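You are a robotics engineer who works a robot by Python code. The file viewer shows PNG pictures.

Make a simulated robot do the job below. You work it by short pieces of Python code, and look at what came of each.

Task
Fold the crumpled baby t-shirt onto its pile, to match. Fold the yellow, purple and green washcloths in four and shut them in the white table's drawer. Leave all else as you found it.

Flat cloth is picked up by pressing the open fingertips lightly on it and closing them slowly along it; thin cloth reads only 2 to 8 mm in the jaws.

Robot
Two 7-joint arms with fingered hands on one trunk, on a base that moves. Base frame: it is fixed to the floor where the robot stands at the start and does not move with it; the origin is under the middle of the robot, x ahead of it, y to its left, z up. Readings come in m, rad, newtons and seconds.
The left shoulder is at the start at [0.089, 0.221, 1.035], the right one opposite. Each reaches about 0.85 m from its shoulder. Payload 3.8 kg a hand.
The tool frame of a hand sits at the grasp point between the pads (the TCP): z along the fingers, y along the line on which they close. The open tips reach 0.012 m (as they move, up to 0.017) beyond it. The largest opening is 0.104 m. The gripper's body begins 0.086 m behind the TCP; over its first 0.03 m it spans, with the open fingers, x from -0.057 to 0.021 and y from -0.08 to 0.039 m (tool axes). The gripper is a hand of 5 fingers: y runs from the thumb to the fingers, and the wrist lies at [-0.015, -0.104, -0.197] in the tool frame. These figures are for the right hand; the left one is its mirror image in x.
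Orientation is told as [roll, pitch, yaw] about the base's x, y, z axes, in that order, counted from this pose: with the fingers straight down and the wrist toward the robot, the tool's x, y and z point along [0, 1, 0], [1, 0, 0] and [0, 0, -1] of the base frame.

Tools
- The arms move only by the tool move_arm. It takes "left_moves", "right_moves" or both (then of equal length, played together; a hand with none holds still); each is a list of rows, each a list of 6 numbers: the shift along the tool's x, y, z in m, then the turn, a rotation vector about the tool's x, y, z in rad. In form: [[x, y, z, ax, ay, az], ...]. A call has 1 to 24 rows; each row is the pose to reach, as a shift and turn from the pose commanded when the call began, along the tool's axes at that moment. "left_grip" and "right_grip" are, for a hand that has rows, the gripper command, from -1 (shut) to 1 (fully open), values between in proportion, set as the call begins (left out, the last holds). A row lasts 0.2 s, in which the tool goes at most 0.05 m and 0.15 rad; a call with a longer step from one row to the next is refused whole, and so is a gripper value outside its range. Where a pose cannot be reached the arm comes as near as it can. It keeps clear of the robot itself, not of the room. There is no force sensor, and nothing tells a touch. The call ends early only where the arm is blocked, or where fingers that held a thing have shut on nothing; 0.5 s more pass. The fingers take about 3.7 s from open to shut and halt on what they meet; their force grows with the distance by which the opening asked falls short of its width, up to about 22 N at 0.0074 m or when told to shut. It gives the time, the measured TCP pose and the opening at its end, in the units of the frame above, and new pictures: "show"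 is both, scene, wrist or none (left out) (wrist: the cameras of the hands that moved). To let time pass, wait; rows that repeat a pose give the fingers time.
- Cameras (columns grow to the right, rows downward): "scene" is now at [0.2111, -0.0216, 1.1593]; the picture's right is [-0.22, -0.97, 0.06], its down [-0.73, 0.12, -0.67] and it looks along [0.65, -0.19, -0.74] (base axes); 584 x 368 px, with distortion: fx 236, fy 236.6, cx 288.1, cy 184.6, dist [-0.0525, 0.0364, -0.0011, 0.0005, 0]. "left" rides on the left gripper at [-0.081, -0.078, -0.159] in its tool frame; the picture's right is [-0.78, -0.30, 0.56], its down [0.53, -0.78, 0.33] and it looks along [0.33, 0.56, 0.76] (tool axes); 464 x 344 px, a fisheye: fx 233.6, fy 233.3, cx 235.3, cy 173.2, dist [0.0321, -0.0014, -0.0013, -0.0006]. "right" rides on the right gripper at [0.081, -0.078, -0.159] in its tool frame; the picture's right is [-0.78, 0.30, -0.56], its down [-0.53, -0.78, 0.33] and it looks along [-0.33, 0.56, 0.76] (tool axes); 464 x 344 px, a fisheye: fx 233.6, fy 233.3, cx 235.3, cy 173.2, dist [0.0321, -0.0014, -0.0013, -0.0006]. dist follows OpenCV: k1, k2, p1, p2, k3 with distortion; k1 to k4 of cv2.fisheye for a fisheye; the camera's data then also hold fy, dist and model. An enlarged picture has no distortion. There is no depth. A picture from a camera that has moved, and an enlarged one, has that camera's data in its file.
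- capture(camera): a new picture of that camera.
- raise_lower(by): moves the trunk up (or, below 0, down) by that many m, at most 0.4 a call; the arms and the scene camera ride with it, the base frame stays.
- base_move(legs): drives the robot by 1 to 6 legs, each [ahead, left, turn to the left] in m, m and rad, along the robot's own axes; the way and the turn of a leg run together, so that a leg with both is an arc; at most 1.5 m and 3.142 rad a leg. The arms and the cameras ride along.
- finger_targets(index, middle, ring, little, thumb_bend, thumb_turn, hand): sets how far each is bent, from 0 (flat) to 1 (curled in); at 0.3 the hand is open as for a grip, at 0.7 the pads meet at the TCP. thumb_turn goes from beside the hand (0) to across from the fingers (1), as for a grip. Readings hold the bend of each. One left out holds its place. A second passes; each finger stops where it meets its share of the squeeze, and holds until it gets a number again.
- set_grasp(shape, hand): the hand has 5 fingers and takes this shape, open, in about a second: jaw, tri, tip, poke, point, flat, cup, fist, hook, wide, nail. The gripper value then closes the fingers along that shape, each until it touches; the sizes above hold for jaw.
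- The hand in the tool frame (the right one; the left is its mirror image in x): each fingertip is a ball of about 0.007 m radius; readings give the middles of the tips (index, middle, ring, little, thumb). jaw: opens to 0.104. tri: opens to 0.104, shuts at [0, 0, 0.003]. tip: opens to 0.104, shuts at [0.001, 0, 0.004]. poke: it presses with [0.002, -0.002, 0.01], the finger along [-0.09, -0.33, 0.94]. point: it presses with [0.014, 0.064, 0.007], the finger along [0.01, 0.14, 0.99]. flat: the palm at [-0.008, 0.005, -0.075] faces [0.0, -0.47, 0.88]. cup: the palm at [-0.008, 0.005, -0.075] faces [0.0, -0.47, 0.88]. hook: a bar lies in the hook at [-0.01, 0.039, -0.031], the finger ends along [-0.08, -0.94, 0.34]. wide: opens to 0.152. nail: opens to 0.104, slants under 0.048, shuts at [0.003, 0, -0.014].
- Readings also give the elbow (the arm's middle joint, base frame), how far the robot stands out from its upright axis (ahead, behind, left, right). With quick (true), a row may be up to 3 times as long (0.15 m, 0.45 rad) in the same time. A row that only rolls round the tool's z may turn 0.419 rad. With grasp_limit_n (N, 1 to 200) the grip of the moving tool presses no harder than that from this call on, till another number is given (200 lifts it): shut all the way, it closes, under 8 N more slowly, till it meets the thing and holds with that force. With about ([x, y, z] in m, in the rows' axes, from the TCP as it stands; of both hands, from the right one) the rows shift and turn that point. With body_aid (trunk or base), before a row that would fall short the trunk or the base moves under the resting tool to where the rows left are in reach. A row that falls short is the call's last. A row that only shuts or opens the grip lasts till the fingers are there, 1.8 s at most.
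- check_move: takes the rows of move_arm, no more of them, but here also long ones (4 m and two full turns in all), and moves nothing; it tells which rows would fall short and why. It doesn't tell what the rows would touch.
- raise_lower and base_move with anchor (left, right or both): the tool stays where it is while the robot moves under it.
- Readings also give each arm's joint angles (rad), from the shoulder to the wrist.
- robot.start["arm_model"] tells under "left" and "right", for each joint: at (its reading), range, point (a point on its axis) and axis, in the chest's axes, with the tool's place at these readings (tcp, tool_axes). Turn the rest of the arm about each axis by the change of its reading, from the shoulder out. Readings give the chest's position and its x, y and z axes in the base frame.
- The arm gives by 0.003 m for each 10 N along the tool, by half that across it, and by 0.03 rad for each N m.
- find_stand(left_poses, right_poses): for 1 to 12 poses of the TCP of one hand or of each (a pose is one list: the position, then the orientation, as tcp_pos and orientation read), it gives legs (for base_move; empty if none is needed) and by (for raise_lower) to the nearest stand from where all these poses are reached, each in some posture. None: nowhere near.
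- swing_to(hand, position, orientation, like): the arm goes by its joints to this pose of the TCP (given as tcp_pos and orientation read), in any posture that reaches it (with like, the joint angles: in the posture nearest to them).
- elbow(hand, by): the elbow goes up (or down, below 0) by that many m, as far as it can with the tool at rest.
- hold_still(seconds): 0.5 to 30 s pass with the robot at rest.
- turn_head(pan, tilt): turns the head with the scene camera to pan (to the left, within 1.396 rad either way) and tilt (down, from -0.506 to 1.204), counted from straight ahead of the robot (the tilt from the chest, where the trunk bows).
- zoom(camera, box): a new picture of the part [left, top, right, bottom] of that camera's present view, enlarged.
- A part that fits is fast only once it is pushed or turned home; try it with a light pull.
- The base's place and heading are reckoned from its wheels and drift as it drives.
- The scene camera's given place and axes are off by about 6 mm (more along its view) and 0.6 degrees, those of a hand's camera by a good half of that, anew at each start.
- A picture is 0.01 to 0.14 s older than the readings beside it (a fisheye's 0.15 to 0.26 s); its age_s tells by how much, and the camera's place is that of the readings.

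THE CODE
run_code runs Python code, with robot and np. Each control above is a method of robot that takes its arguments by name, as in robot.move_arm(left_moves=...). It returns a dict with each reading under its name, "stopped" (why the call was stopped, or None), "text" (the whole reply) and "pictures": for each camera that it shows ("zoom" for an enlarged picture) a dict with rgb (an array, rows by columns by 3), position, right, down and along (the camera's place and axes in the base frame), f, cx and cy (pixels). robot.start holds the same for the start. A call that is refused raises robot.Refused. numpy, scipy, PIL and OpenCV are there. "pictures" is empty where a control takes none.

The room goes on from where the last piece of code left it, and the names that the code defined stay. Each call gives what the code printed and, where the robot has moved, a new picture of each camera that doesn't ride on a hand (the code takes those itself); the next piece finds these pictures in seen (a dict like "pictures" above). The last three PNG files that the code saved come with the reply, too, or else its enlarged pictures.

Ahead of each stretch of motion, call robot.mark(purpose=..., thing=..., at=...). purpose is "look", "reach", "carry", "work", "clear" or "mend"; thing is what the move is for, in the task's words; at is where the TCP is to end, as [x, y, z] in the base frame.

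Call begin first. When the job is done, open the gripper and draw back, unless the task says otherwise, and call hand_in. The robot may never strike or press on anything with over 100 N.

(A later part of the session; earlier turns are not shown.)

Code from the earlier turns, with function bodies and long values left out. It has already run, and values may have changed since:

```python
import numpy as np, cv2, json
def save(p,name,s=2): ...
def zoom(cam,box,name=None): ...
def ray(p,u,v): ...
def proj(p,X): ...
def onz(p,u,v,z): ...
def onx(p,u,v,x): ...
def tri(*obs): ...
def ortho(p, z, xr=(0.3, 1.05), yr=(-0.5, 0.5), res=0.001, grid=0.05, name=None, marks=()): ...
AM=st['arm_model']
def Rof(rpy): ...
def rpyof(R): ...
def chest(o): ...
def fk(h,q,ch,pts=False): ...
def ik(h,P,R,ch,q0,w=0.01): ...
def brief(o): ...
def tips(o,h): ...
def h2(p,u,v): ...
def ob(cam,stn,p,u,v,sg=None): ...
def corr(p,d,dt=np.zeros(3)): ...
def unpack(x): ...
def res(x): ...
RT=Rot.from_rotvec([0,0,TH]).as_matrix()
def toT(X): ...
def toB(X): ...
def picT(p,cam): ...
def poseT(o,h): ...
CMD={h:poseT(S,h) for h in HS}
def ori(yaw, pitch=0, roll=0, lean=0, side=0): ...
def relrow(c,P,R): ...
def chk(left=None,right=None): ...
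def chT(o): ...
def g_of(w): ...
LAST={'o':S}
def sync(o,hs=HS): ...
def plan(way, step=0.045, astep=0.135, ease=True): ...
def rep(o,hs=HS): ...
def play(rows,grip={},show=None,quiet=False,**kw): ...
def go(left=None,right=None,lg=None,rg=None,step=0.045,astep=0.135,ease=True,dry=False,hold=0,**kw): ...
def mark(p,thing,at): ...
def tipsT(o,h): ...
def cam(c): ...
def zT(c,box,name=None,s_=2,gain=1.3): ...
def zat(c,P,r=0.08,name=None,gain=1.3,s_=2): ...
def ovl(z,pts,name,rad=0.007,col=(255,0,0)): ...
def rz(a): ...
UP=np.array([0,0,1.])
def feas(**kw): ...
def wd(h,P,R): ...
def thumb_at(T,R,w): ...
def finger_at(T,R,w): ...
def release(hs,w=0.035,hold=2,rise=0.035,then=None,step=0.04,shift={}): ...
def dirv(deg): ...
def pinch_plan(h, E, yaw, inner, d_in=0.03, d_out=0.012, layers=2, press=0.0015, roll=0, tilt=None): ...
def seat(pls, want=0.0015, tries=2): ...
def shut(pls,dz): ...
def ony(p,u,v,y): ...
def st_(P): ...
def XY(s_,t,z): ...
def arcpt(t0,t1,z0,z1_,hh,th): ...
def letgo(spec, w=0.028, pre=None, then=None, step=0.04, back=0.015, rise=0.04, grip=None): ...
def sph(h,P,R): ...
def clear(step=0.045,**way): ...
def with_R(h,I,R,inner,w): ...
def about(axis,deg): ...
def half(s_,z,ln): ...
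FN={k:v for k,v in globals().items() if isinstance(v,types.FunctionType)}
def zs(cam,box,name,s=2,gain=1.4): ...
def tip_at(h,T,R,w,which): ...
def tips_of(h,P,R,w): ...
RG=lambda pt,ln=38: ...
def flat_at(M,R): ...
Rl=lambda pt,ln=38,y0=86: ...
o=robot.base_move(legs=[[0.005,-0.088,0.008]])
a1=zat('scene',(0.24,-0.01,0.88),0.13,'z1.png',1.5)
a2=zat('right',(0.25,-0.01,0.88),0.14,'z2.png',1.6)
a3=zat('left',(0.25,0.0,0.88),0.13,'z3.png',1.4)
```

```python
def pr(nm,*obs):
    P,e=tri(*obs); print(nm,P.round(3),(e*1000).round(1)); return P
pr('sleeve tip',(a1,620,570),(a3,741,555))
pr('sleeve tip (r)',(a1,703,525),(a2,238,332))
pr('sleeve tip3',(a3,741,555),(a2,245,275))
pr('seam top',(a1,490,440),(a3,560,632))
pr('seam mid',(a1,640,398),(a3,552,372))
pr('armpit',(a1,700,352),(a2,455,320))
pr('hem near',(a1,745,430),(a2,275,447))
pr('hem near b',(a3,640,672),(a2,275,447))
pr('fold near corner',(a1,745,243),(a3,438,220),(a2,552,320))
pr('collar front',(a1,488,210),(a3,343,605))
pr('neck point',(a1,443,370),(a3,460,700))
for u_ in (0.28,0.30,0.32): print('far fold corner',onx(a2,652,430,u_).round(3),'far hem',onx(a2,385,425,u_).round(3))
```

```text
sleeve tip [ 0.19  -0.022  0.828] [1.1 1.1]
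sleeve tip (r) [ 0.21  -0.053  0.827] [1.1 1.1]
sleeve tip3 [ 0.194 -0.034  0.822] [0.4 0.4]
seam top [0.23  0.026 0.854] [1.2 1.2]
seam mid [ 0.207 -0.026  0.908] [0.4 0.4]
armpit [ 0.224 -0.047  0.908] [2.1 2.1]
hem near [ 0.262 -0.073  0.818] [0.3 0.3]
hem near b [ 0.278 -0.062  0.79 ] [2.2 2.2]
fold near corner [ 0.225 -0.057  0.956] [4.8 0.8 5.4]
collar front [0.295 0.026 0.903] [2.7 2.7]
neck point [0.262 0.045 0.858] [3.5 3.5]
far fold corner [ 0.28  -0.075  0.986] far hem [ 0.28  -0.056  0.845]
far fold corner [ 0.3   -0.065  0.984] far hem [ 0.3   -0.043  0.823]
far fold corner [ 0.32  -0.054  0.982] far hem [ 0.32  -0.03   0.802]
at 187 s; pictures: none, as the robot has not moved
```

```python
Rr=Rl(-19,38)
wayR=[((0.255,0.07,0.992),Rl(-28,42)),((0.24,0.135,0.975),Rl(-28,40))]
wayL=[flat_at((0.17,0.26,0.90),ori(-70,pitch=-20)),flat_at((0.17,0.30,0.90),ori(-75,pitch=-20))]
lay=[((0.235,0.125,0.945),Rl(-28,38)),((0.23,0.085,0.905),Rl(-26,38)),((0.23,0.05,0.87),Rl(-24,38))]
print(feas(left=wayL,right=wayR), [wd('left',*w) for w in wayL]); clear(left=wayL+[wayL[-1]]*3,right=wayR+lay)
mark('mend','baby t-shirt',lay[-1][0])
r1=plan({'left':wayL,'right':wayR},0.035); CM=dict(CMD); CMD['right']=wayR[-1]; r2=plan({'right':lay},0.022,ease=False); CMD.update(CM)
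o=play({'left':r1['left']+[wayL[-1]]*len(r2['right']),'right':r1['right']+r2['right']})
import time; time.sleep(1.0)
a1=zat('scene',(0.22,0.10,0.83),0.13,'z1.png',1.5)
a2=zat('right',(0.21,0.10,0.83),0.12,'z2.png',1.4)
a3=zat('left',(0.22,0.10,0.83),0.12,'z3.png',1.4)
```

```text
True [0.471, 0.514]
hands 0.213 5 [1, 1] rail/cloths (0.115, 0, 8) table (0.034, 1, 7) rows 9
t 190.7 rows 14
  left T [0.1365 0.3866 0.8456] rpy [  0.2 -19.8 -74.7] err mm [ 0.2 -0.4  0.6] deg 0.5 open 0.0
  right T [0.2297 0.049  0.8697] rpy [-41.2 -21.3 102.3] err mm [-0.3 -1.  -0.3] deg 0.3 open 0.0
at 191 s; pictures: scene, z1.png, z2.png, z3.png
```

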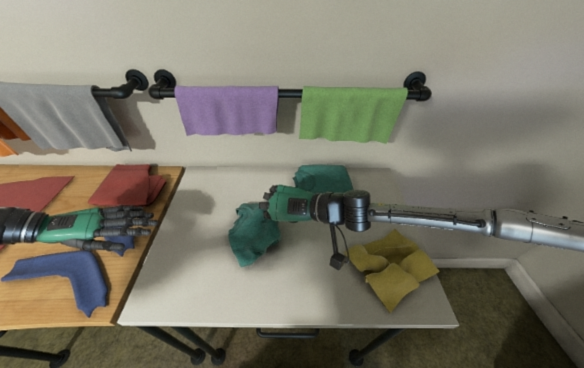

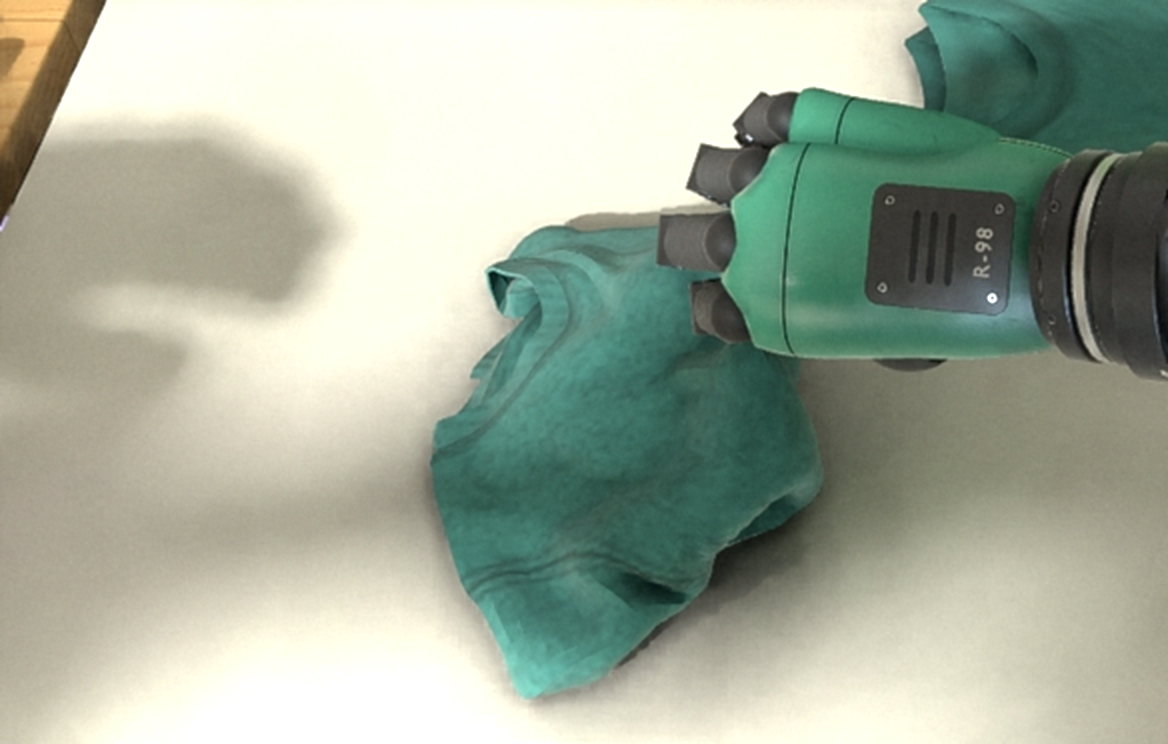

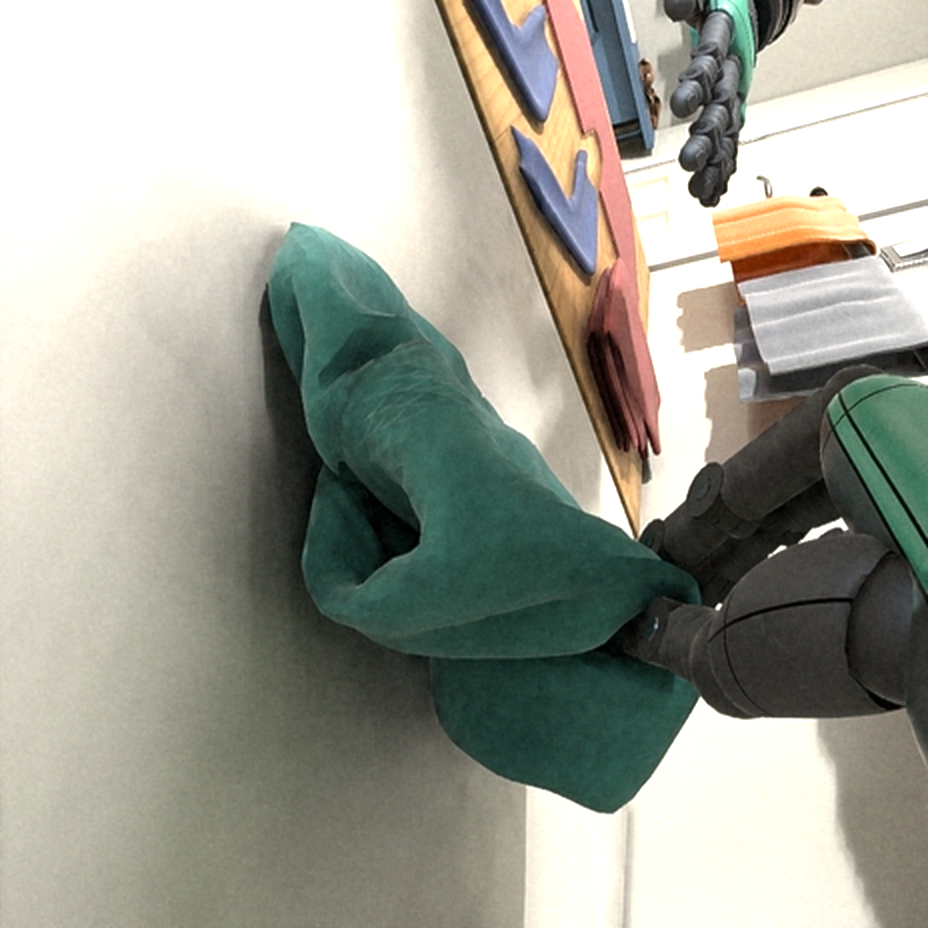

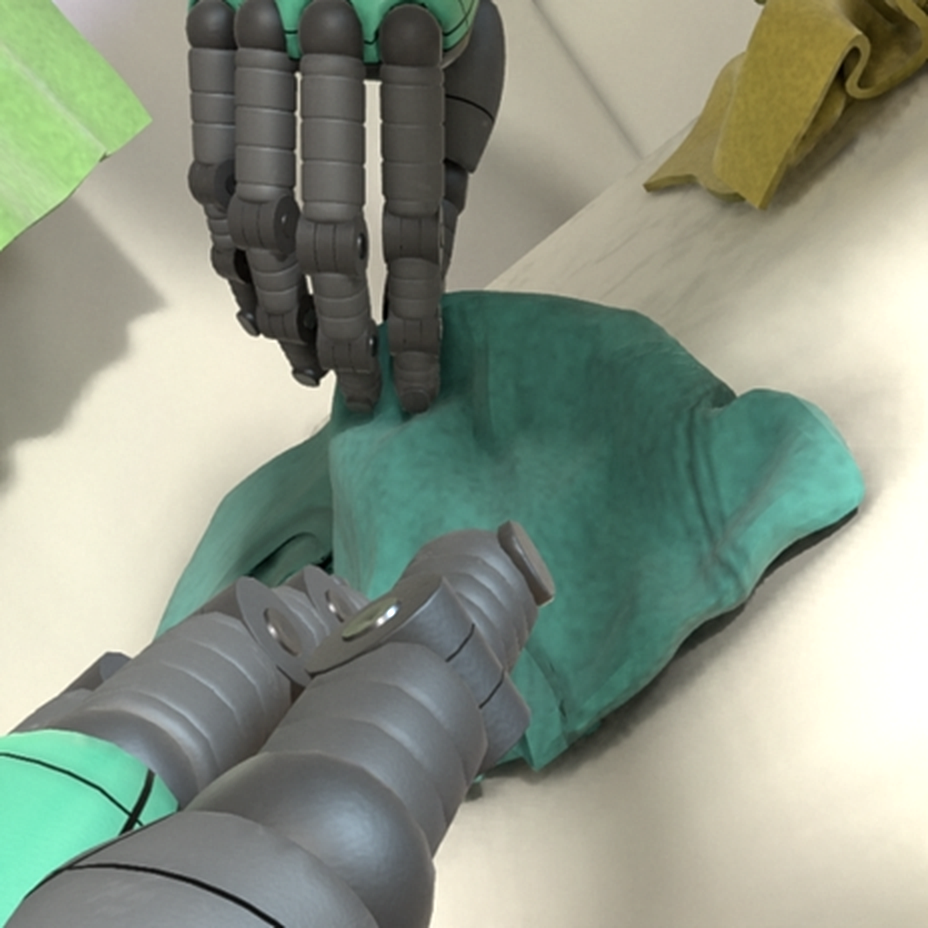

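```python
pr('collar near tip',(a1,437,420),(a3,537,768))
pr('collar band outer',(a1,433,466),(a3,570,745))
pr('seam top',(a1,470,594),(a3,745,600))
pr('sleeve tip',(a1,527,696),(a3,860,505),(a2,295,224))
pr('armpit',(a1,718,553),(a2,333,470))
pr('fold corner',(a1,795,490),(a2,420,545))
for z_ in (0.79,0.805): print('far neck',onz(a1,487,270,z_).round(3),'far shoulder',onz(a1,545,228,z_).round(3),'hem?',onz(a1,472,378,z_).round(3))
p=zat('scene',(0.20,0.11,0.80),0.10,'z1.png',1.6)
ortho(p,0.79,(0.06,0.32),(-0.03,0.23),0.0003,0.02,'z2.png');
```

```text
collar near tip [0.226 0.163 0.787] [1.7 1.7]
collar band outer [0.211 0.162 0.786] [1.6 1.6]
seam top [0.158 0.14  0.787] [0.9 0.9]
sleeve tip [0.122 0.118 0.785] [3.1 2.9 3.9]
armpit [0.166 0.055 0.8  ] [1.1 1.1]
fold corner [0.175 0.028 0.828] [0.9 0.9]
far neck [0.296 0.155 0.79 ] far shoulder [0.318 0.135 0.79 ] hem? [0.245 0.153 0.79 ]
far neck [0.285 0.151 0.805] far shoulder [0.306 0.132 0.805] hem? [0.235 0.149 0.805]
at 191 s; pictures: z1.png, z2.png
```

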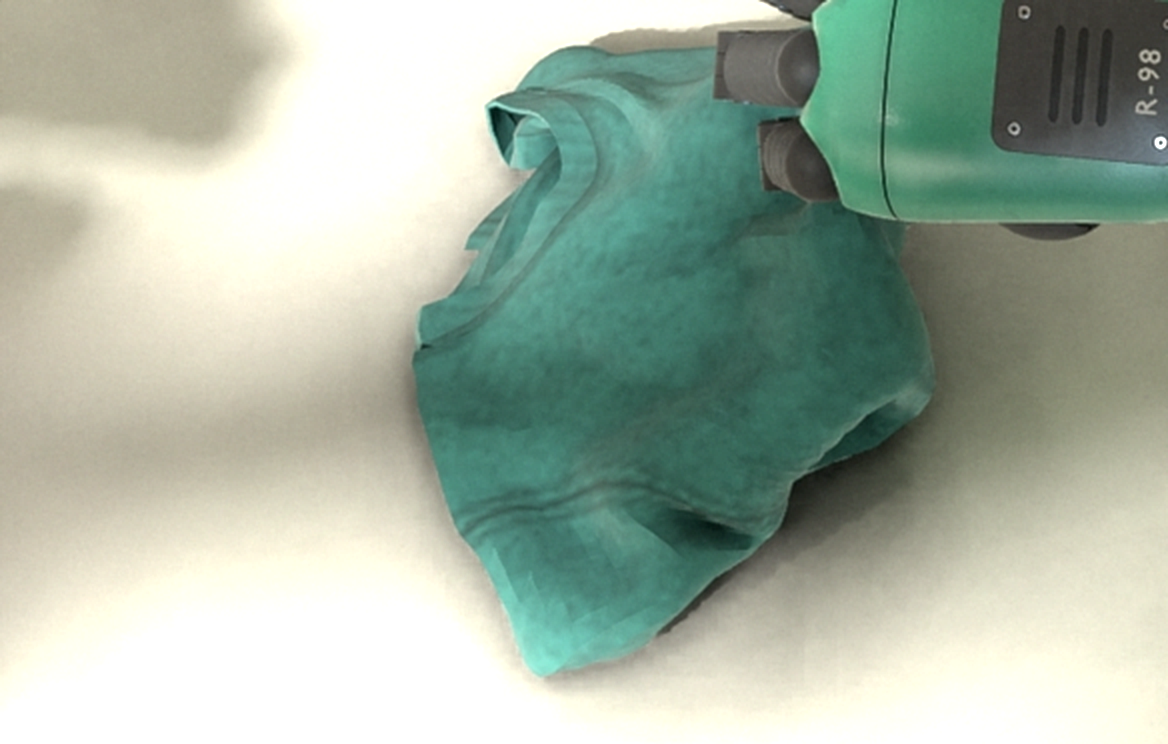

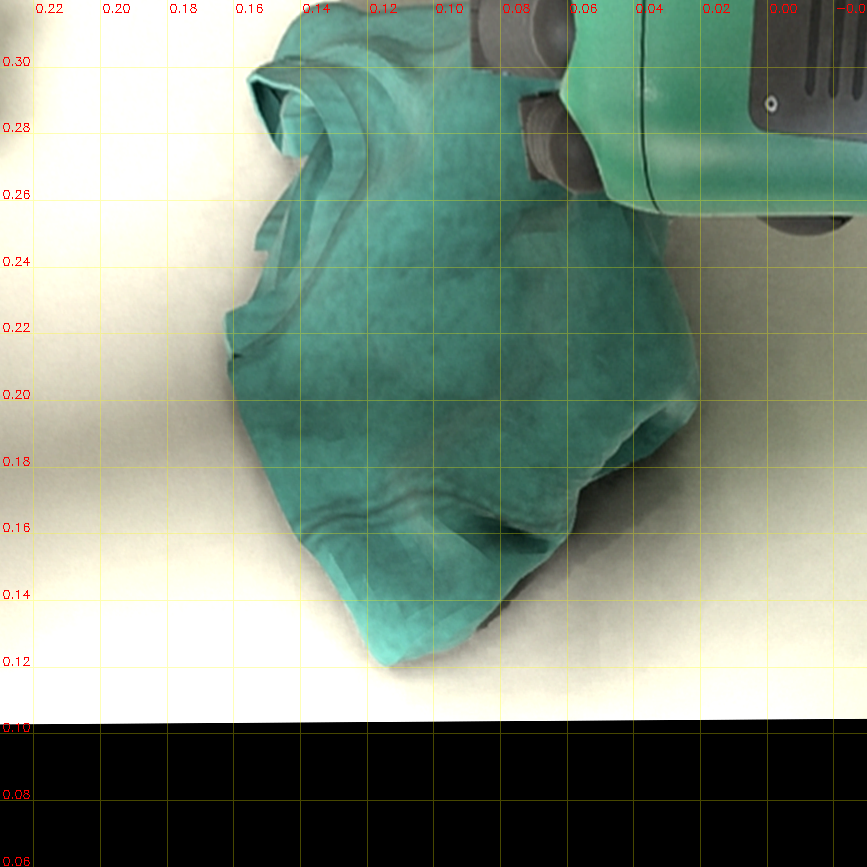

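```python
Rp=ori(-6,pitch=-3,side=-8); wp=0.025
Mi=np.array([0.206,0.139,0.789+0.003-0.002])
wsn=[max(0,wp-0.0056*i) for i in range(0,8)]
sq=[(tip_at('left',Mi,Rp,w_,'middle')+UP*min(0.002,0.0005*i),Rp) for i,w_ in enumerate(wsn)]
print(tips_of('left',*sq[0],wp).round(3)); print(tips_of('left',*sq[-1],0).round(3))
w1=[((0.14,0.26,0.885),ori(-35,pitch=-12))]
w2=[(sq[0][0]+np.array([-0.005,0.02,0.06]),Rp),(sq[0][0]+UP*0.022,Rp)]
clear(left=w1+w2+[sq[0]]); print(feas(left=w1+w2+[sq[0]]),[wd('left',np.array(w[0]),w[1]) for w in w1+w2])
```

```text
[[0.204 0.122 0.792]
 [0.206 0.139 0.79 ]
 [0.165 0.132 0.79 ]]
[[0.204 0.122 0.794]
 [0.206 0.139 0.792]
 [0.19  0.13  0.794]]
hands 0.036 10 [2, 1] rail/cloths (0.16, 11, 9) table (0.023, 11, 1) rows 12
True [0.327, 0.338, 0.364]
at 191 s; pictures: scene
```

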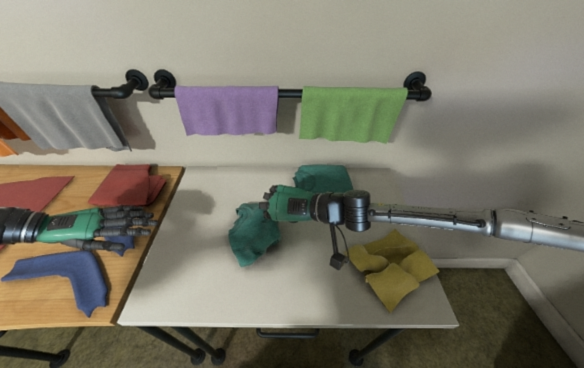

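```python
mark('mend','baby t-shirt',sq[0][0])
o=go(left=w1)
o=robot.set_grasp(shape='jaw',hand='left'); LAST['o']=o
o=go(left=w2,lg=wp,step=0.014,astep=0.06)
print(tipsT(o,'left').round(3))
a1=zat('scene',(0.19,0.11,0.81),0.10,'z1.png',1.5)
a2=zat('right',(0.19,0.11,0.81),0.10,'z2.png',1.4)
a3=zat('left',(0.19,0.12,0.80),0.08,'z3.png',1.4)
```

```text
t 193.0 rows 7
  left T [0.1405 0.2592 0.8858] rpy [ -0.  -11.9 -34.8] err mm [ 0.5 -0.8  0.8] deg 0.3 open 0.0
t 197.3 rows 14
  left T [0.1844 0.1299 0.8163] rpy [-8.  -3.8 -5.7] err mm [-0.3 -0.7  0.2] deg 0.2 open 0.0255
[[0.204 0.121 0.814]
 [0.205 0.138 0.812]
 [0.208 0.155 0.813]
 [0.21  0.172 0.823]
 [0.165 0.132 0.812]]
at 197 s; pictures: scene, z1.png, z2.png, z3.png
```

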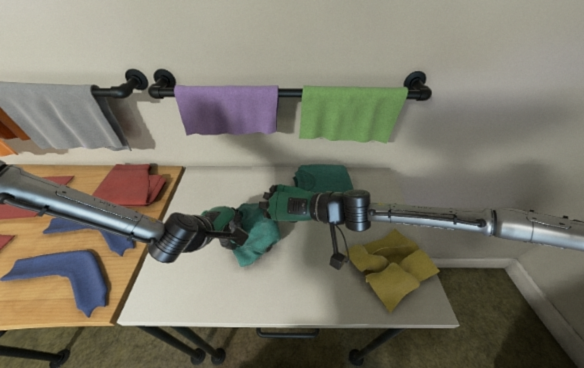

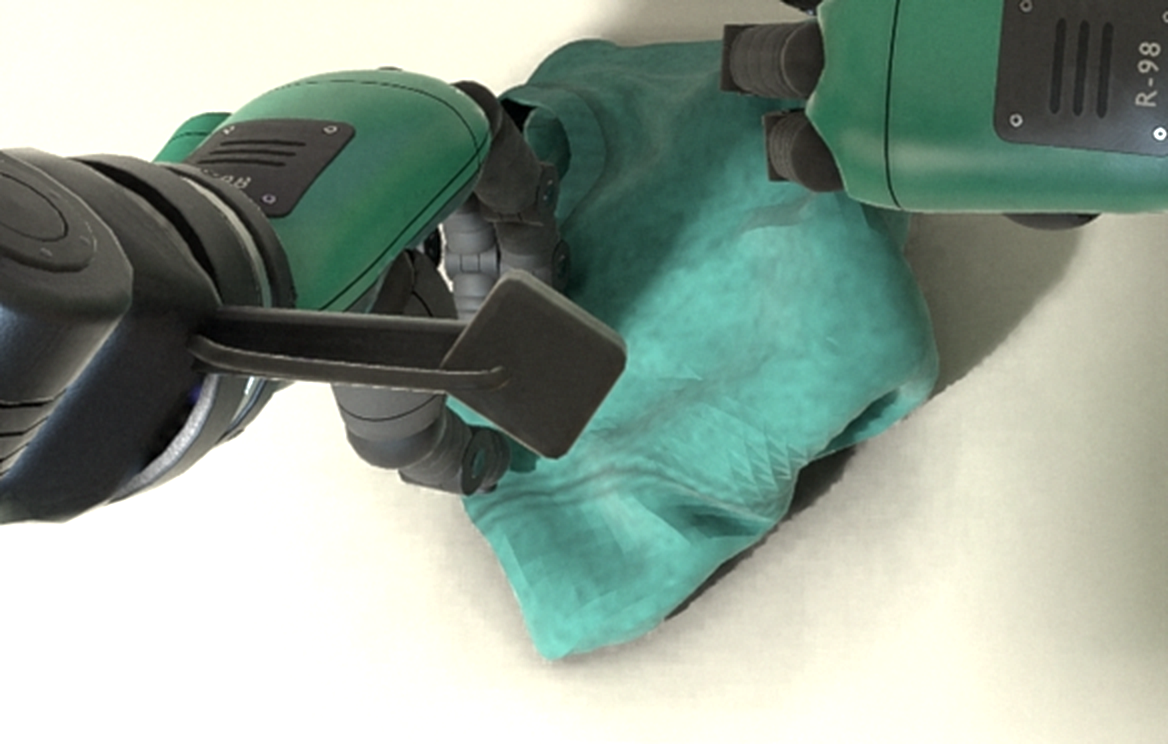

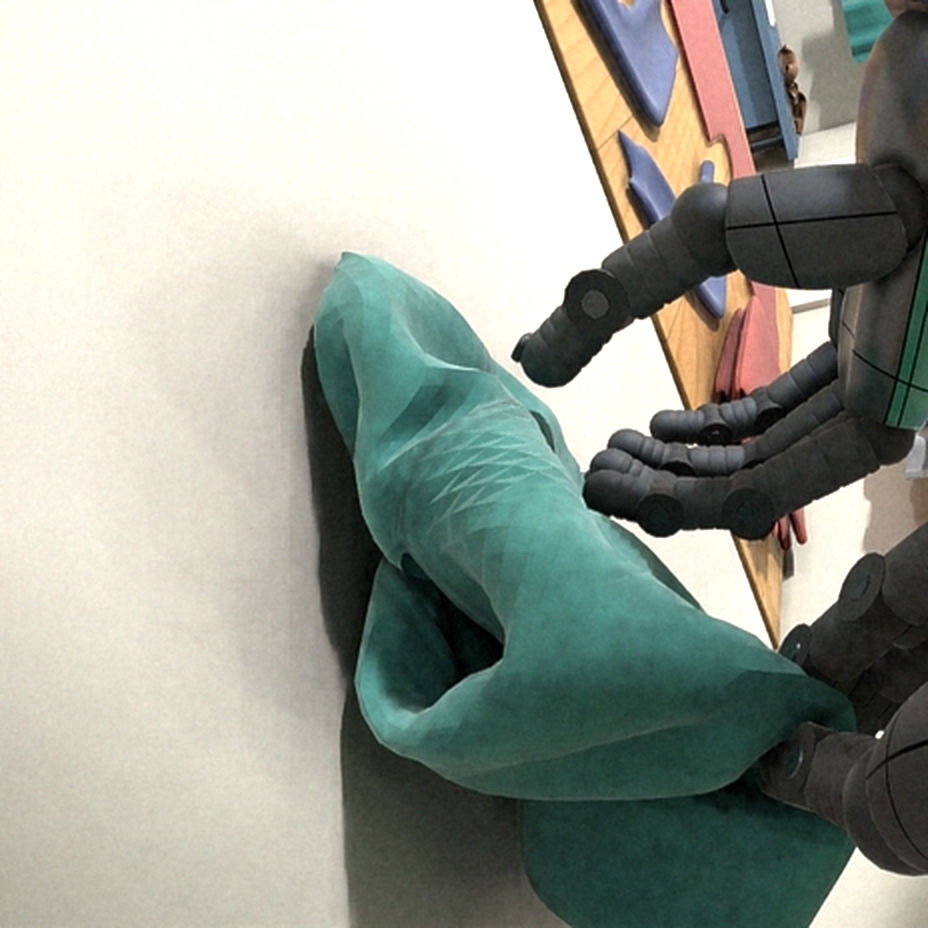

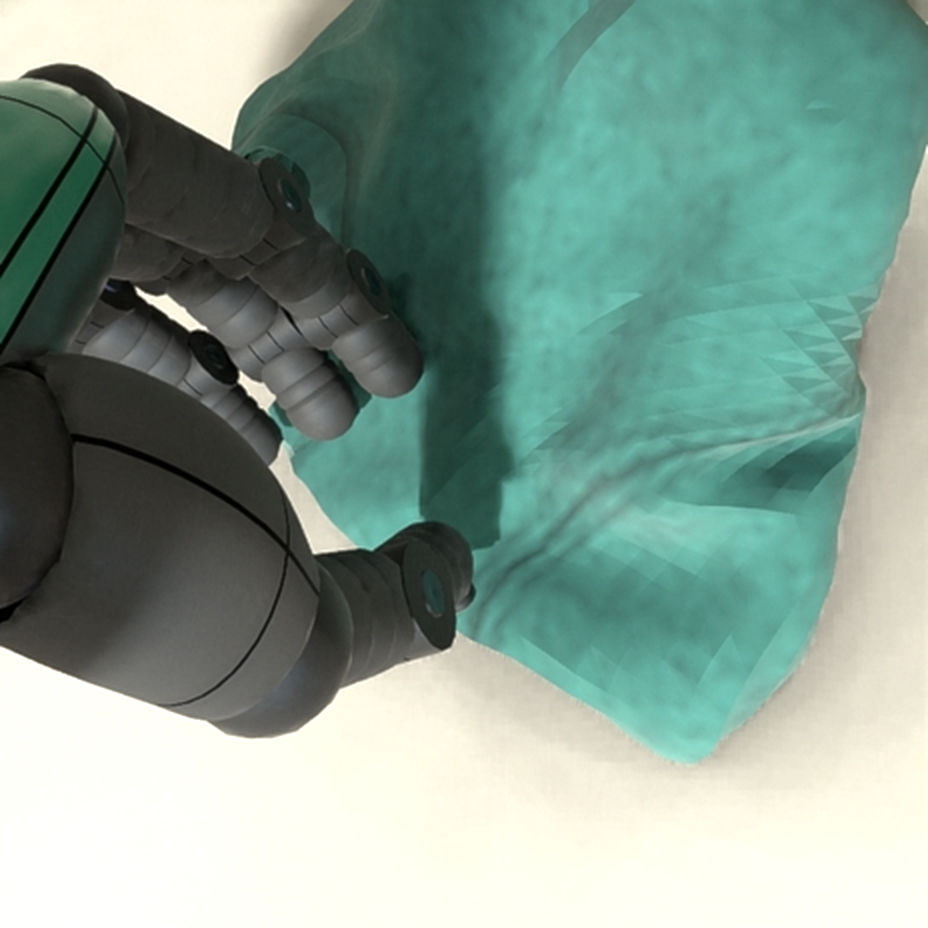

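```python
sh_=np.array([0,-0.003,0]); sq=[(P+sh_,R) for P,R in sq]
PLl=dict(w=wp,R=Rp,start=sq[0][0],close=sq[1:])
o=go(left=[(sq[0][0]+UP*0.008,Rp),sq[0]],step=0.012)
dz=seat({'left':PLl},want=0.002)
print(tipsT(LAST['o'],'left').round(3))
a2=zat('right',(0.19,0.12,0.80),0.07,'z2.png',1.4)
a3=zat('left',(0.19,0.13,0.79),0.06,'z3.png',1.4)
```

```text
t 198.0 rows 2
  left T [0.1852 0.1274 0.8058] rpy [-8.  -3.9 -5.7] err mm [ 0.4 -0.3 11.7] deg 0.2 open 0.0255
touch mm {'left': np.float64(11.7)} shift {'left': np.float64(9.7)}
[[0.204 0.119 0.803]
 [0.205 0.135 0.801]
 [0.209 0.152 0.803]
 [0.211 0.169 0.813]
 [0.166 0.129 0.801]]
at 198 s; pictures: scene, z2.png, z3.png
```

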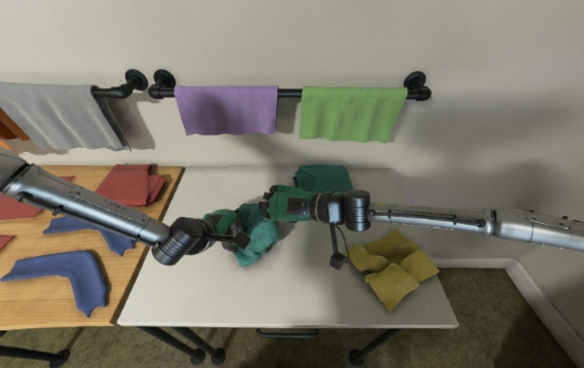

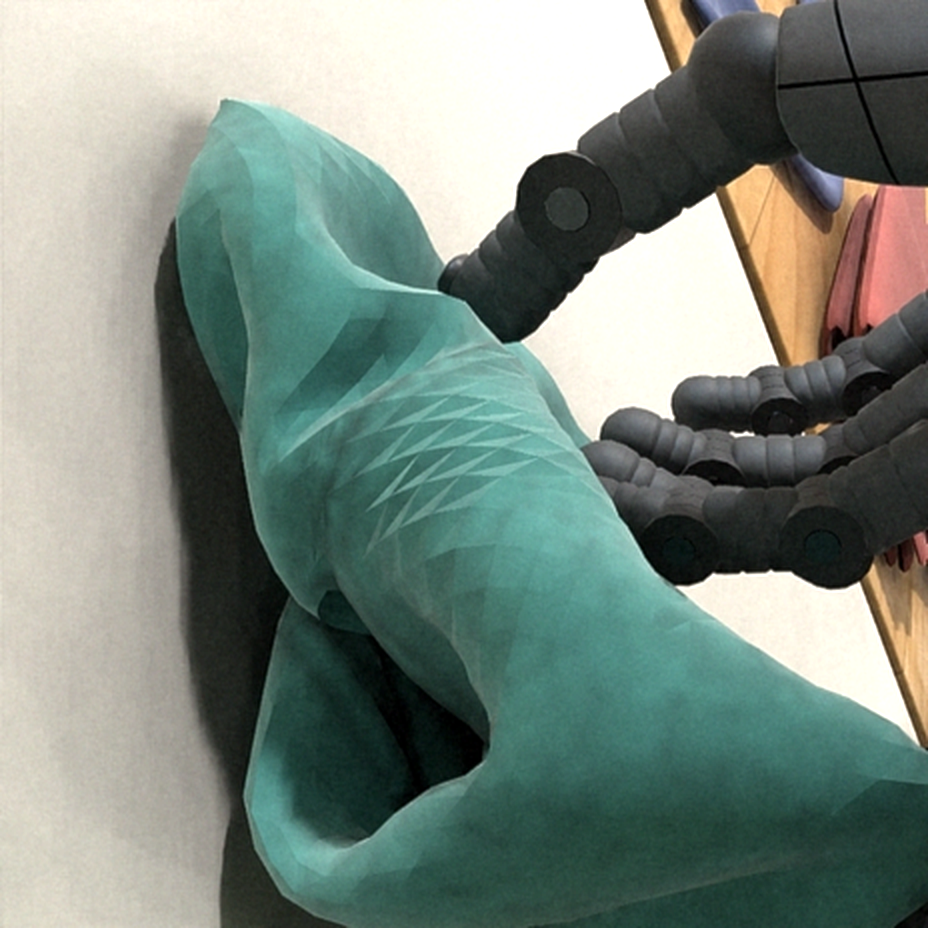

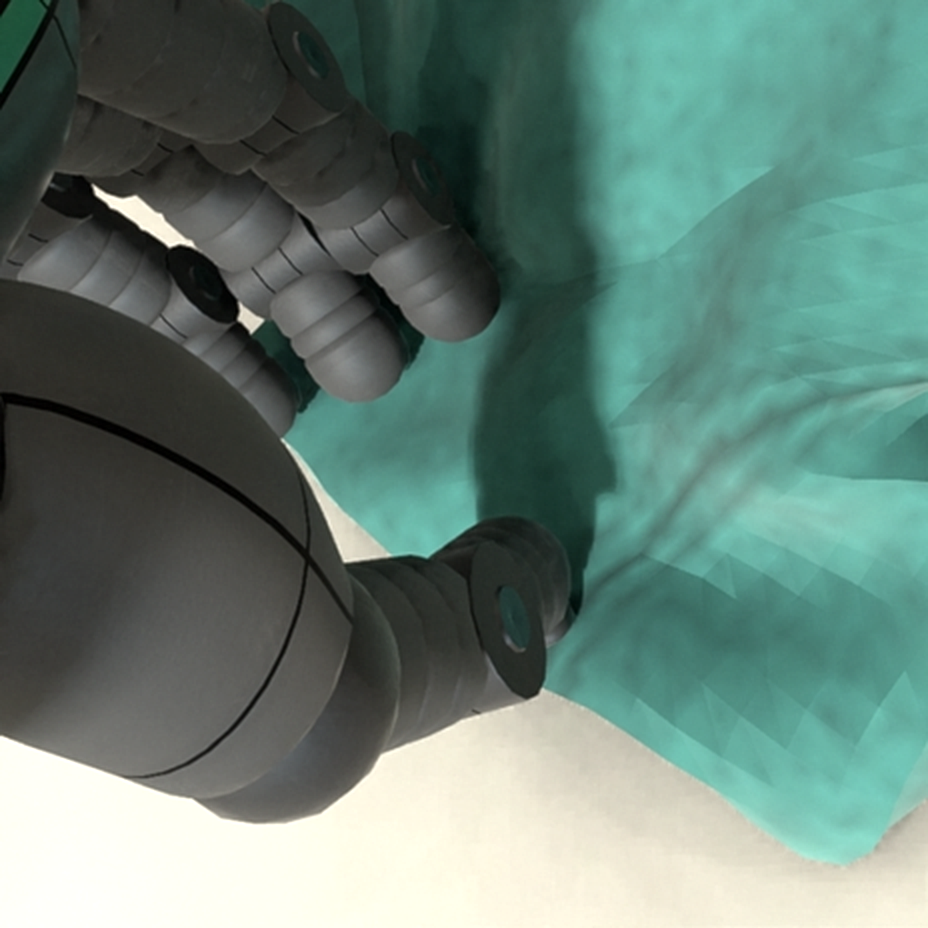

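```python
print(LAST['o']['text'][:700])
o=robot.capture(camera='left'); print([k for k in o])
if 'left_tcp_pos' in o:
    rep(o); print(tipsT(o,'left').round(3))
else:
    print(picT(o['pictures']['left'],'left')['position'], CMD['left'][0]+CMD['left'][1]@np.array([-0.081,-0.078,-0.159]))
a2=zat('right',(0.19,0.12,0.80),0.07,'z2.png',1.4)
a3=zat('left',(0.19,0.13,0.79),0.06,'z3.png',1.4)
```

```text
time_s: 198.0
left_tcp_pos: [0.6333, 0.136, 0.8058]
left_orientation: [-0.139, -0.068, 0.162]
left_opening: 0.0255
left_shape: jaw
left_bend: [0.6, 0.61, 0.61, 0.6, 0.6, 1.0]
left_fingertips: [[-0.0061, 0.0198, 0.0046], [0.0107, 0.019, 0.0042], [0.0273, 0.0206, 0.0008], [0.043, 0.022, -0.0114], [0.0002, -0.0199, 0.0035]]
left_joint angles: [-1.164, 2.56, 0.475, 2.07, 0.159, -0.723, 2.351]
left_elbow: [0.411, 0.3257, 1.258]
left hand out of reach, approached as far as the arm can: row 2 (row 2: joint 1, 2 at its end (1 is at the shoulder); short by 0.012 m and 0.0 rad)
right_tcp_pos: [0.6969, 0.072, 0.8696]
right_orientation: [-0.719, -0.372, 2.047]
right_opening: 0.0
right_shape: jaw
right_b
['stopped', 'text', 'taken', 'pictures']
[0.0894 0.0789 0.9667] [0.0906 0.0783 0.9573]
at 198 s; pictures: z2.png, z3.png
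```

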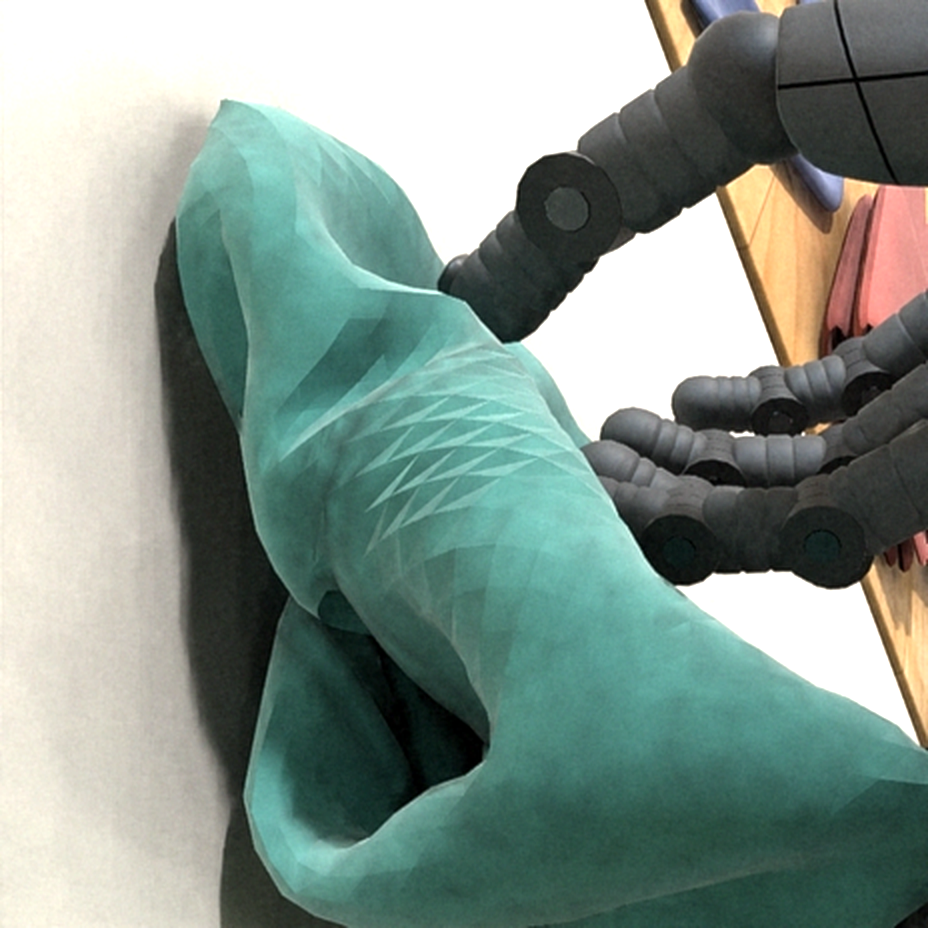

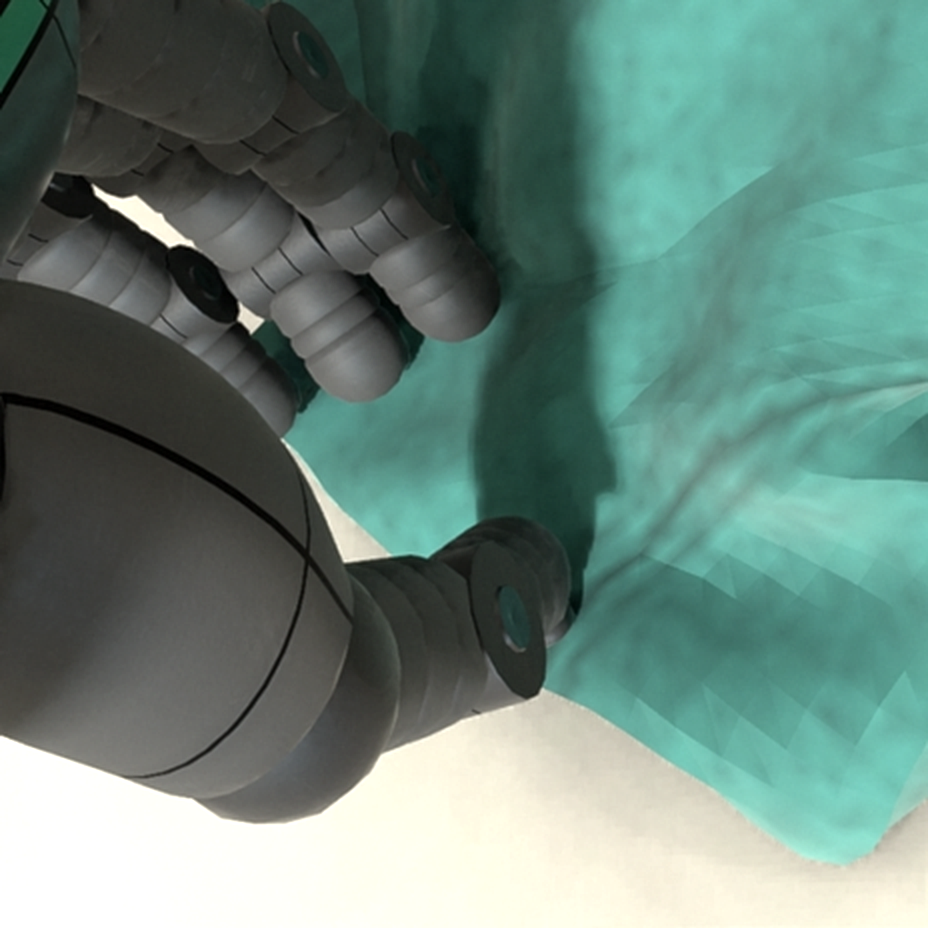

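```python
for j in robot.start['arm_model']['left']['joints'] if 'joints' in robot.start['arm_model']['left'] else []: print(j.get('range'))
print(str(robot.start['arm_model']['left'])[:900])
o=robot.elbow(hand='left',by=-0.15); LAST['o']=o; print(o['text'][:520]); rep(o)
print(robot.check_move(left_moves=[[0,0,0.0001,0,0,0]])['text'][:400])
```

```text
{'at': [0.96831, 0.86743, -0.45239, 2.10766, 0.7772, -1.64881, 0.68836], 'range': [[-1.15192, 2.96706], [-0.40143, 2.56563], [-2.56563, 2.56563], [0.03491, 2.51327], [-2.86234, 2.86234], [-2.00713, 2.00713], [-3.00197, 3.00197]], 'point': [[0.0396, 0.1521, 0.0002], [0.0396, 0.2211, 0.0002], [0.0863, 0.2879, -0.0319], [0.2185, 0.4354, -0.0905], [0.286, 0.3841, -0.0219], [0.3755, 0.2429, 0.1257], [0.4196, 0.2432, 0.0928]], 'axis': [[0.0, -1.0, 0.0], [0.5665, 0.0, 0.8241], [-0.533, -0.7626, 0.3664], [0.3176, -0.5817, -0.7488], [-0.4012, 0.6331, -0.662], [-0.3761, -0.7729, -0.5111], [-0.8014, -0.0056, 0.5981]], 'slides': [False, False, False, False, False, False, False], 'tcp': [0.5311, 0.2291, -0.0344], 'tool_axes': [[-0.005, 1.0, 0.0025], [0.96, 0.0041, 0.2801], [0.2801, 0.0039, -0.96]]}
time_s: 198.5
left_tcp_pos: [0.6329, 0.1363, 0.806]
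left_orientation: [-0.139, -0.068, 0.162]
left_opening: 0.0255
left_shape: jaw
left_bend: [0.6, 0.61, 0.61, 0.6, 0.6, 1.0]
left_fingertips: [[-0.0061, 0.0198, 0.0046], [0.0107, 0.019, 0.0042], [0.0273, 0.0206, 0.0008], [0.043, 0.022, -0.0114], [0.0002, -0.0199, 0.0035]]
left_joint angles: [-1.164, 2.559, 0.475, 2.072, 0.161, -0.723, 2.351]
left_elbow: [0.411, 0.3268, 1.258]
left hand out of reach, approached as far as the arm can: row 1
right_tcp_pos: [0.6967, 0.0
  left T [0.1849 0.1278 0.806 ] rpy [-8.  -3.9 -5.7] err mm [ 0.1  0.1 11.9] deg 0.2 open 0.0255
  right T [0.2299 0.0492 0.8698] rpy [-41.2 -21.2 102.3] err mm [-0.1 -0.8 -0.2] deg 0.2 open 0.0
every row is in reach
left fingertips at the last pose, as now bent (base frame): [[0.654, 0.133, 0.804], [0.65, 0.15, 0.802], [0.648, 0.167, 0.804], [0.647, 0.184, 0.813], [0.613, 0.133, 0.802]]
at 199 s; pictures: scene
```

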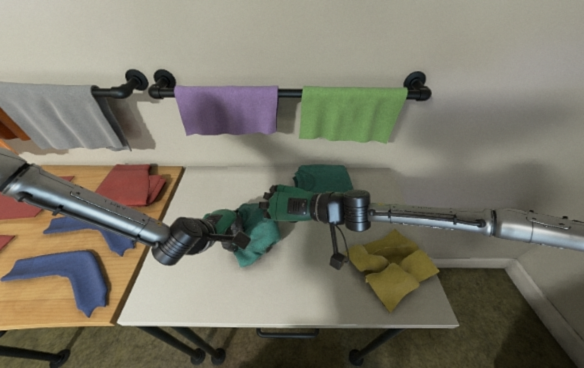

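```python
o=LAST['o']; sync(o,['left']); ch=chT(o); qn=np.array(o['left_joint angles'])
def sols(h,P,R,n=40,seed=0):
    rs=np.random.RandomState(seed); rg=np.array(AM[h]['range']); out=[]
    for i in range(n):
        q,ep,er=ik(h,P,R,ch,rg[:,0]+rs.rand(7)*(rg[:,1]-rg[:,0]),w=0.003)
        if ep<0.002 and er<0.01: out.append((q,fk(h,q,ch,True)[2][3],np.min(np.minimum(q-rg[:,0],rg[:,1]-q))))
    return sorted(out,key=lambda x:x[1][2])
for q,e,m in sols('left',sq[0][0],Rp,40): print(q.round(2),e.round(2),round(m,2))
```

```text
[ 0.    0.37 -0.33  2.04  0.19 -1.11  0.43] [-0.22  0.32  0.93] 0.47
[-0.09 -0.38  0.08  2.04 -0.01 -1.17 -0.33] [-0.25  0.11  0.93] 0.02
[-0.09 -0.38  0.08  2.04 -0.01 -1.17 -0.33] [-0.25  0.11  0.93] 0.02
[ 0.03  0.44 -0.38  2.04  0.2  -1.1   0.5 ] [-0.21  0.34  0.93] 0.47
[ 0.06  0.5  -0.42  2.04  0.21 -1.08  0.56] [-0.21  0.35  0.94] 0.47
[ 0.06  0.51 -0.43  2.04  0.22 -1.08  0.58] [-0.21  0.35  0.94] 0.47
[ 0.09  0.57 -0.48  2.04  0.23 -1.07  0.64] [-0.2   0.37  0.95] 0.47
[ 0.23  0.74 -0.67  2.04  0.26 -1.02  0.85] [-0.17  0.4   0.98] 0.47
[ 0.35  0.83 -0.81  2.04  0.27 -1.    0.97] [-0.15  0.42  1.  ] 0.47
[ 0.55  0.93 -1.04  2.04  0.29 -0.96  1.14] [-0.13  0.44  1.03] 0.47
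[ 0.71  0.97 -1.23  2.04 -2.84  0.93 -1.9 ] [-0.11  0.45  1.06] 0.02
[ 0.71  0.97 -1.23  2.04 -2.84  0.93 -1.9 ] [-0.11  0.45  1.06] 0.02
[ 0.75  0.98 -1.27  2.04 -2.84  0.92 -1.87] [-0.1   0.45  1.06] 0.02
[ 0.77  0.98 -1.29  2.04 -2.84  0.92 -1.86] [-0.1   0.45  1.06] 0.02
[ 0.78  0.98 -1.3   2.04 -2.84  0.92 -1.86] [-0.1   0.45  1.06] 0.02
[ 0.79  0.98 -1.32  2.04 -2.84  0.92 -1.85] [-0.1   0.45  1.07] 0.02
[ 0.8   0.99 -1.33  2.04 -2.84  0.92 -1.84] [-0.1   0.45  1.07] 0.02
[ 0.81  0.99 -1.34  2.04 -2.84  0.91 -1.83] [-0.1   0.45  1.07] 0.02
[ 1.03  1.   -1.59  2.04  0.29 -0.88  1.45] [-0.08  0.45  1.1 ] 0.47
[ 1.39  0.96 -1.99  2.04  0.27 -0.83  1.68] [-0.05  0.44  1.14] 0.47
[ 1.56  0.9  -2.19  2.04  0.25 -0.81  1.82] [-0.03  0.43  1.17] 0.38
at 199 s; pictures: none, as the robot has not moved
```

```python
Pa=sq[0][0]+np.array([0,0.02,0.07]); Pb=sq[0][0]+np.array([0,0.03,0.085])
qa,e1,e2=ik('left',Pa,Rp,ch,qn); print(qa.round(2),e1,e2, feas(left=[(Pa,Rp)]))
for like in ([0.55,0.93,-1.04,2.04,0.29,-0.96,1.14],[1.03,1.0,-1.59,2.04,0.29,-0.88,1.45]):
    qb,e1,e2=ik('left',Pb,Rp,ch,like); print(qb.round(2),e1,e2)
    for f_ in np.linspace(0,1,9):
        P,R,J=fk('left',qa+(qb-qa)*f_,ch,True); print('  ',P.round(3),np.degrees(rpyof(R)).round(0),J[3].round(2))
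```

```text
[-0.91  2.51  0.38  2.19  0.27 -0.64  2.29] 6.979627890216629e-06 3.923470891708178e-05 True
[ 0.64  1.1  -0.94  2.22  0.53 -1.04  1.08] 6.977266195940177e-06 4.67076863072757e-05
   [0.185 0.148 0.864] [-8. -4. -6.] [-0.01  0.38  1.31]
   [0.217 0.251 0.899] [ -1. -10.   3.] [-0.06  0.43  1.33]
   [0.219 0.332 0.921] [  2. -13.  11.] [-0.11  0.46  1.32]
   [0.205 0.382 0.924] [  2. -14.  17.] [-0.15  0.49  1.29]
   [0.189 0.396 0.911] [  1. -12.  20.] [-0.19  0.51  1.25]
   [0.18  0.375 0.889] [-1. -9. 20.] [-0.2   0.51  1.21]
   [0.18  0.321 0.872] [-4. -5. 16.] [-0.19  0.51  1.16]
   [0.185 0.245 0.868] [-7. -4.  7.] [-0.17  0.49  1.11]
   [0.185 0.158 0.879] [-8. -4. -6.] [-0.13  0.47  1.08]
[ 1.17  1.18 -1.52  2.22  0.54 -0.93  1.29] 8.384627437837226e-06 6.748391743618677e-05
   [0.185 0.148 0.864] [-8. -4. -6.] [-0.01  0.38  1.31]
   [0.219 0.273 0.906] [ -1. -10.   5.] [-0.07  0.43  1.34]
   [0.215 0.367 0.934] [  2. -14.  15.] [-0.13  0.46  1.33]
   [0.194 0.418 0.934] [  0. -14.  23.] [-0.17  0.49  1.31]
   [0.177 0.423 0.914] [ -3. -11.  27.] [-0.2   0.51  1.27]
   [0.174 0.385 0.889] [-7. -7. 26.] [-0.21  0.51  1.22]
   [0.18  0.316 0.872] [-10.  -4.  20.] [-0.19  0.51  1.18]
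   [0.186 0.235 0.871] [-11.  -3.   9.] [-0.15  0.5   1.15]
   [0.185 0.158 0.879] [-8. -4. -6.] [-0.1   0.48  1.14]
at 199 s; pictures: scene
```

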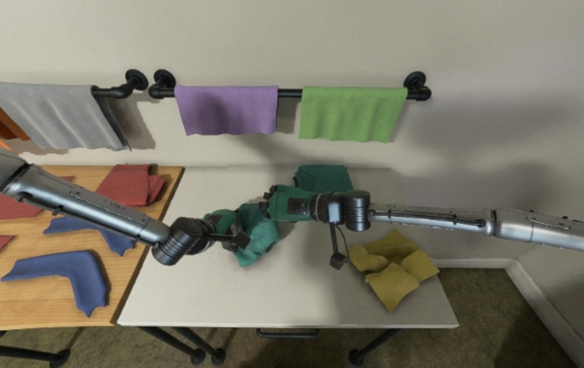

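```python
Pa=sq[0][0]+np.array([0,0.04,0.085]); Pb=sq[0][0]+np.array([0,0.04,0.08])
mark('mend','baby t-shirt',Pb)
o=go(left=[(sq[0][0]+np.array([0,0.005,0.04]),Rp),(Pa,Rp)],step=0.03)
qb,e1,e2=ik('left',Pb,Rp,ch,[0.45,0.9,-0.8,2.2,0.45,-1.0,1.0]); print(qb.round(2),e1,e2)
try:
    o=robot.swing_to(hand='left',position=[float(x) for x in toB(Pb)],orientation=[float(x) for x in rpyof(RT@Rp)],like=[float(x) for x in qb])
    LAST['o']=o; CMD['left']=(Pb,Rp); brief(o); rep(o); print([l for l in o['text'].split('\n') if ':' not in l[:32]])
except robot.Refused as e: print('refused',e)
```

```text
t 199.8 rows 4
  left T [0.1846 0.1675 0.8797] rpy [-8.1 -3.5 -5.2] err mm [-0.2 -0.2  0.6] deg 0.4 open 0.0255
[ 0.45  1.06 -0.75  2.21  0.53 -1.05  0.98] 3.5159997322734656e-06 1.7433957046384773e-05
t 202.7 stopped None
  left [0.6225, 0.1748, 0.8732] [-0.138, -0.066, 0.171] open 0.0255 q [0.422, 1.04, -0.709, 2.215, 0.518, -1.07, 0.958]
  right [0.6966, 0.0721, 0.8698] [-0.719, -0.37, 2.047] open 0.0 q [1.286, 0.703, -1.773, 1.74, 0.047, 0.056, 0.415]
  base [0.2353, -0.1055, 0.261] chest [0.2297, -0.1051, 1.2057] [0.9627, 0.2564, -0.0859] trunk [-0.277, 0.179]
  left T [0.1848 0.1676 0.8732] rpy [-7.9 -3.8 -5.2] err mm [ 0.  -0.  -0.9] deg 0.3 open 0.0255
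  right T [0.2298 0.0492 0.8698] rpy [-41.2 -21.2 102.3] err mm [-0.2 -0.8 -0.2] deg 0.2 open 0.0
[]
at 203 s; pictures: scene
```

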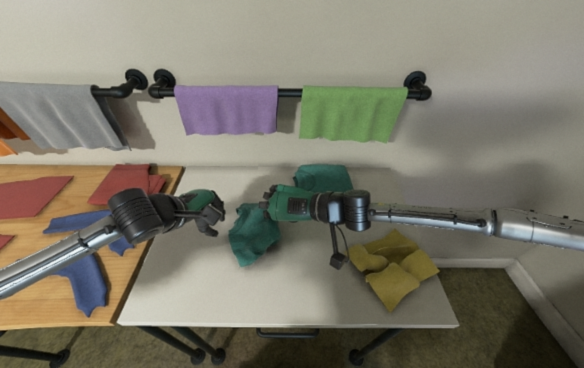

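```python
def play(rows,grip={},show=None,quiet=False,**kw):
    hs=list(rows); n=len(rows[hs[0]]); i=0
    while i<n:
        j=min(n,i+24); a=dict(kw)
        for h in hs:
            a[h+'_moves']=[[float(x) for x in relrow(CMD[h],*w)] for w in rows[h][i:j]]
            if i==0 and h in grip: a[h+'_grip']=g_of(grip[h])
        if j==n and show: a['show']=show
        o=robot.move_arm(**a); LAST['o']=o
        for h in hs: CMD[h]=rows[h][j-1]
        short=[l for l in o['text'].split('\n') if 'out of reach' in l]
        if o['stopped'] or short:
            print('STOPPED',o['stopped'],short); rep(o,hs); sync(o,hs); raise RuntimeError('stopped')
        i=j
    if not quiet: print('t',o['time_s'],'rows',n,'q2',[o[h+'_joint angles'][:2] for h in hs]); rep(o,hs)
    return o
FN['play']=play
mark('mend','baby t-shirt',sq[0][0])
r1=plan({'left':[(sq[0][0]+np.array([0,0.008,0.04]),Rp),(sq[0][0]+UP*0.015,Rp)]},0.028,ease=False)
o=play({'left':r1['left']+[(sq[0][0]+UP*0.005,Rp),sq[0]]})
dz=seat({'left':PLl},want=0.002)
print(tipsT(LAST['o'],'left').round(3))
a2=zat('right',(0.19,0.12,0.80),0.07,'z2.png',1.4)
a3=zat('left',(0.19,0.13,0.79),0.06,'z3.png',1.4)
```

```text
t 204.2 rows 5 q2 [[0.382, 0.852]]
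  left T [0.1846 0.1271 0.7956] rpy [-7.9 -3.9 -5.7] err mm [-0.2 -0.6  1.5] deg 0.2 open 0.0256
touch mm {'left': np.float64(1.5)} shift {'left': np.float64(-0.5)}
[[0.204 0.118 0.793]
 [0.205 0.135 0.791]
 [0.208 0.152 0.792]
 [0.211 0.169 0.802]
 [0.165 0.129 0.791]]
at 204 s; pictures: scene, z2.png, z3.png
```

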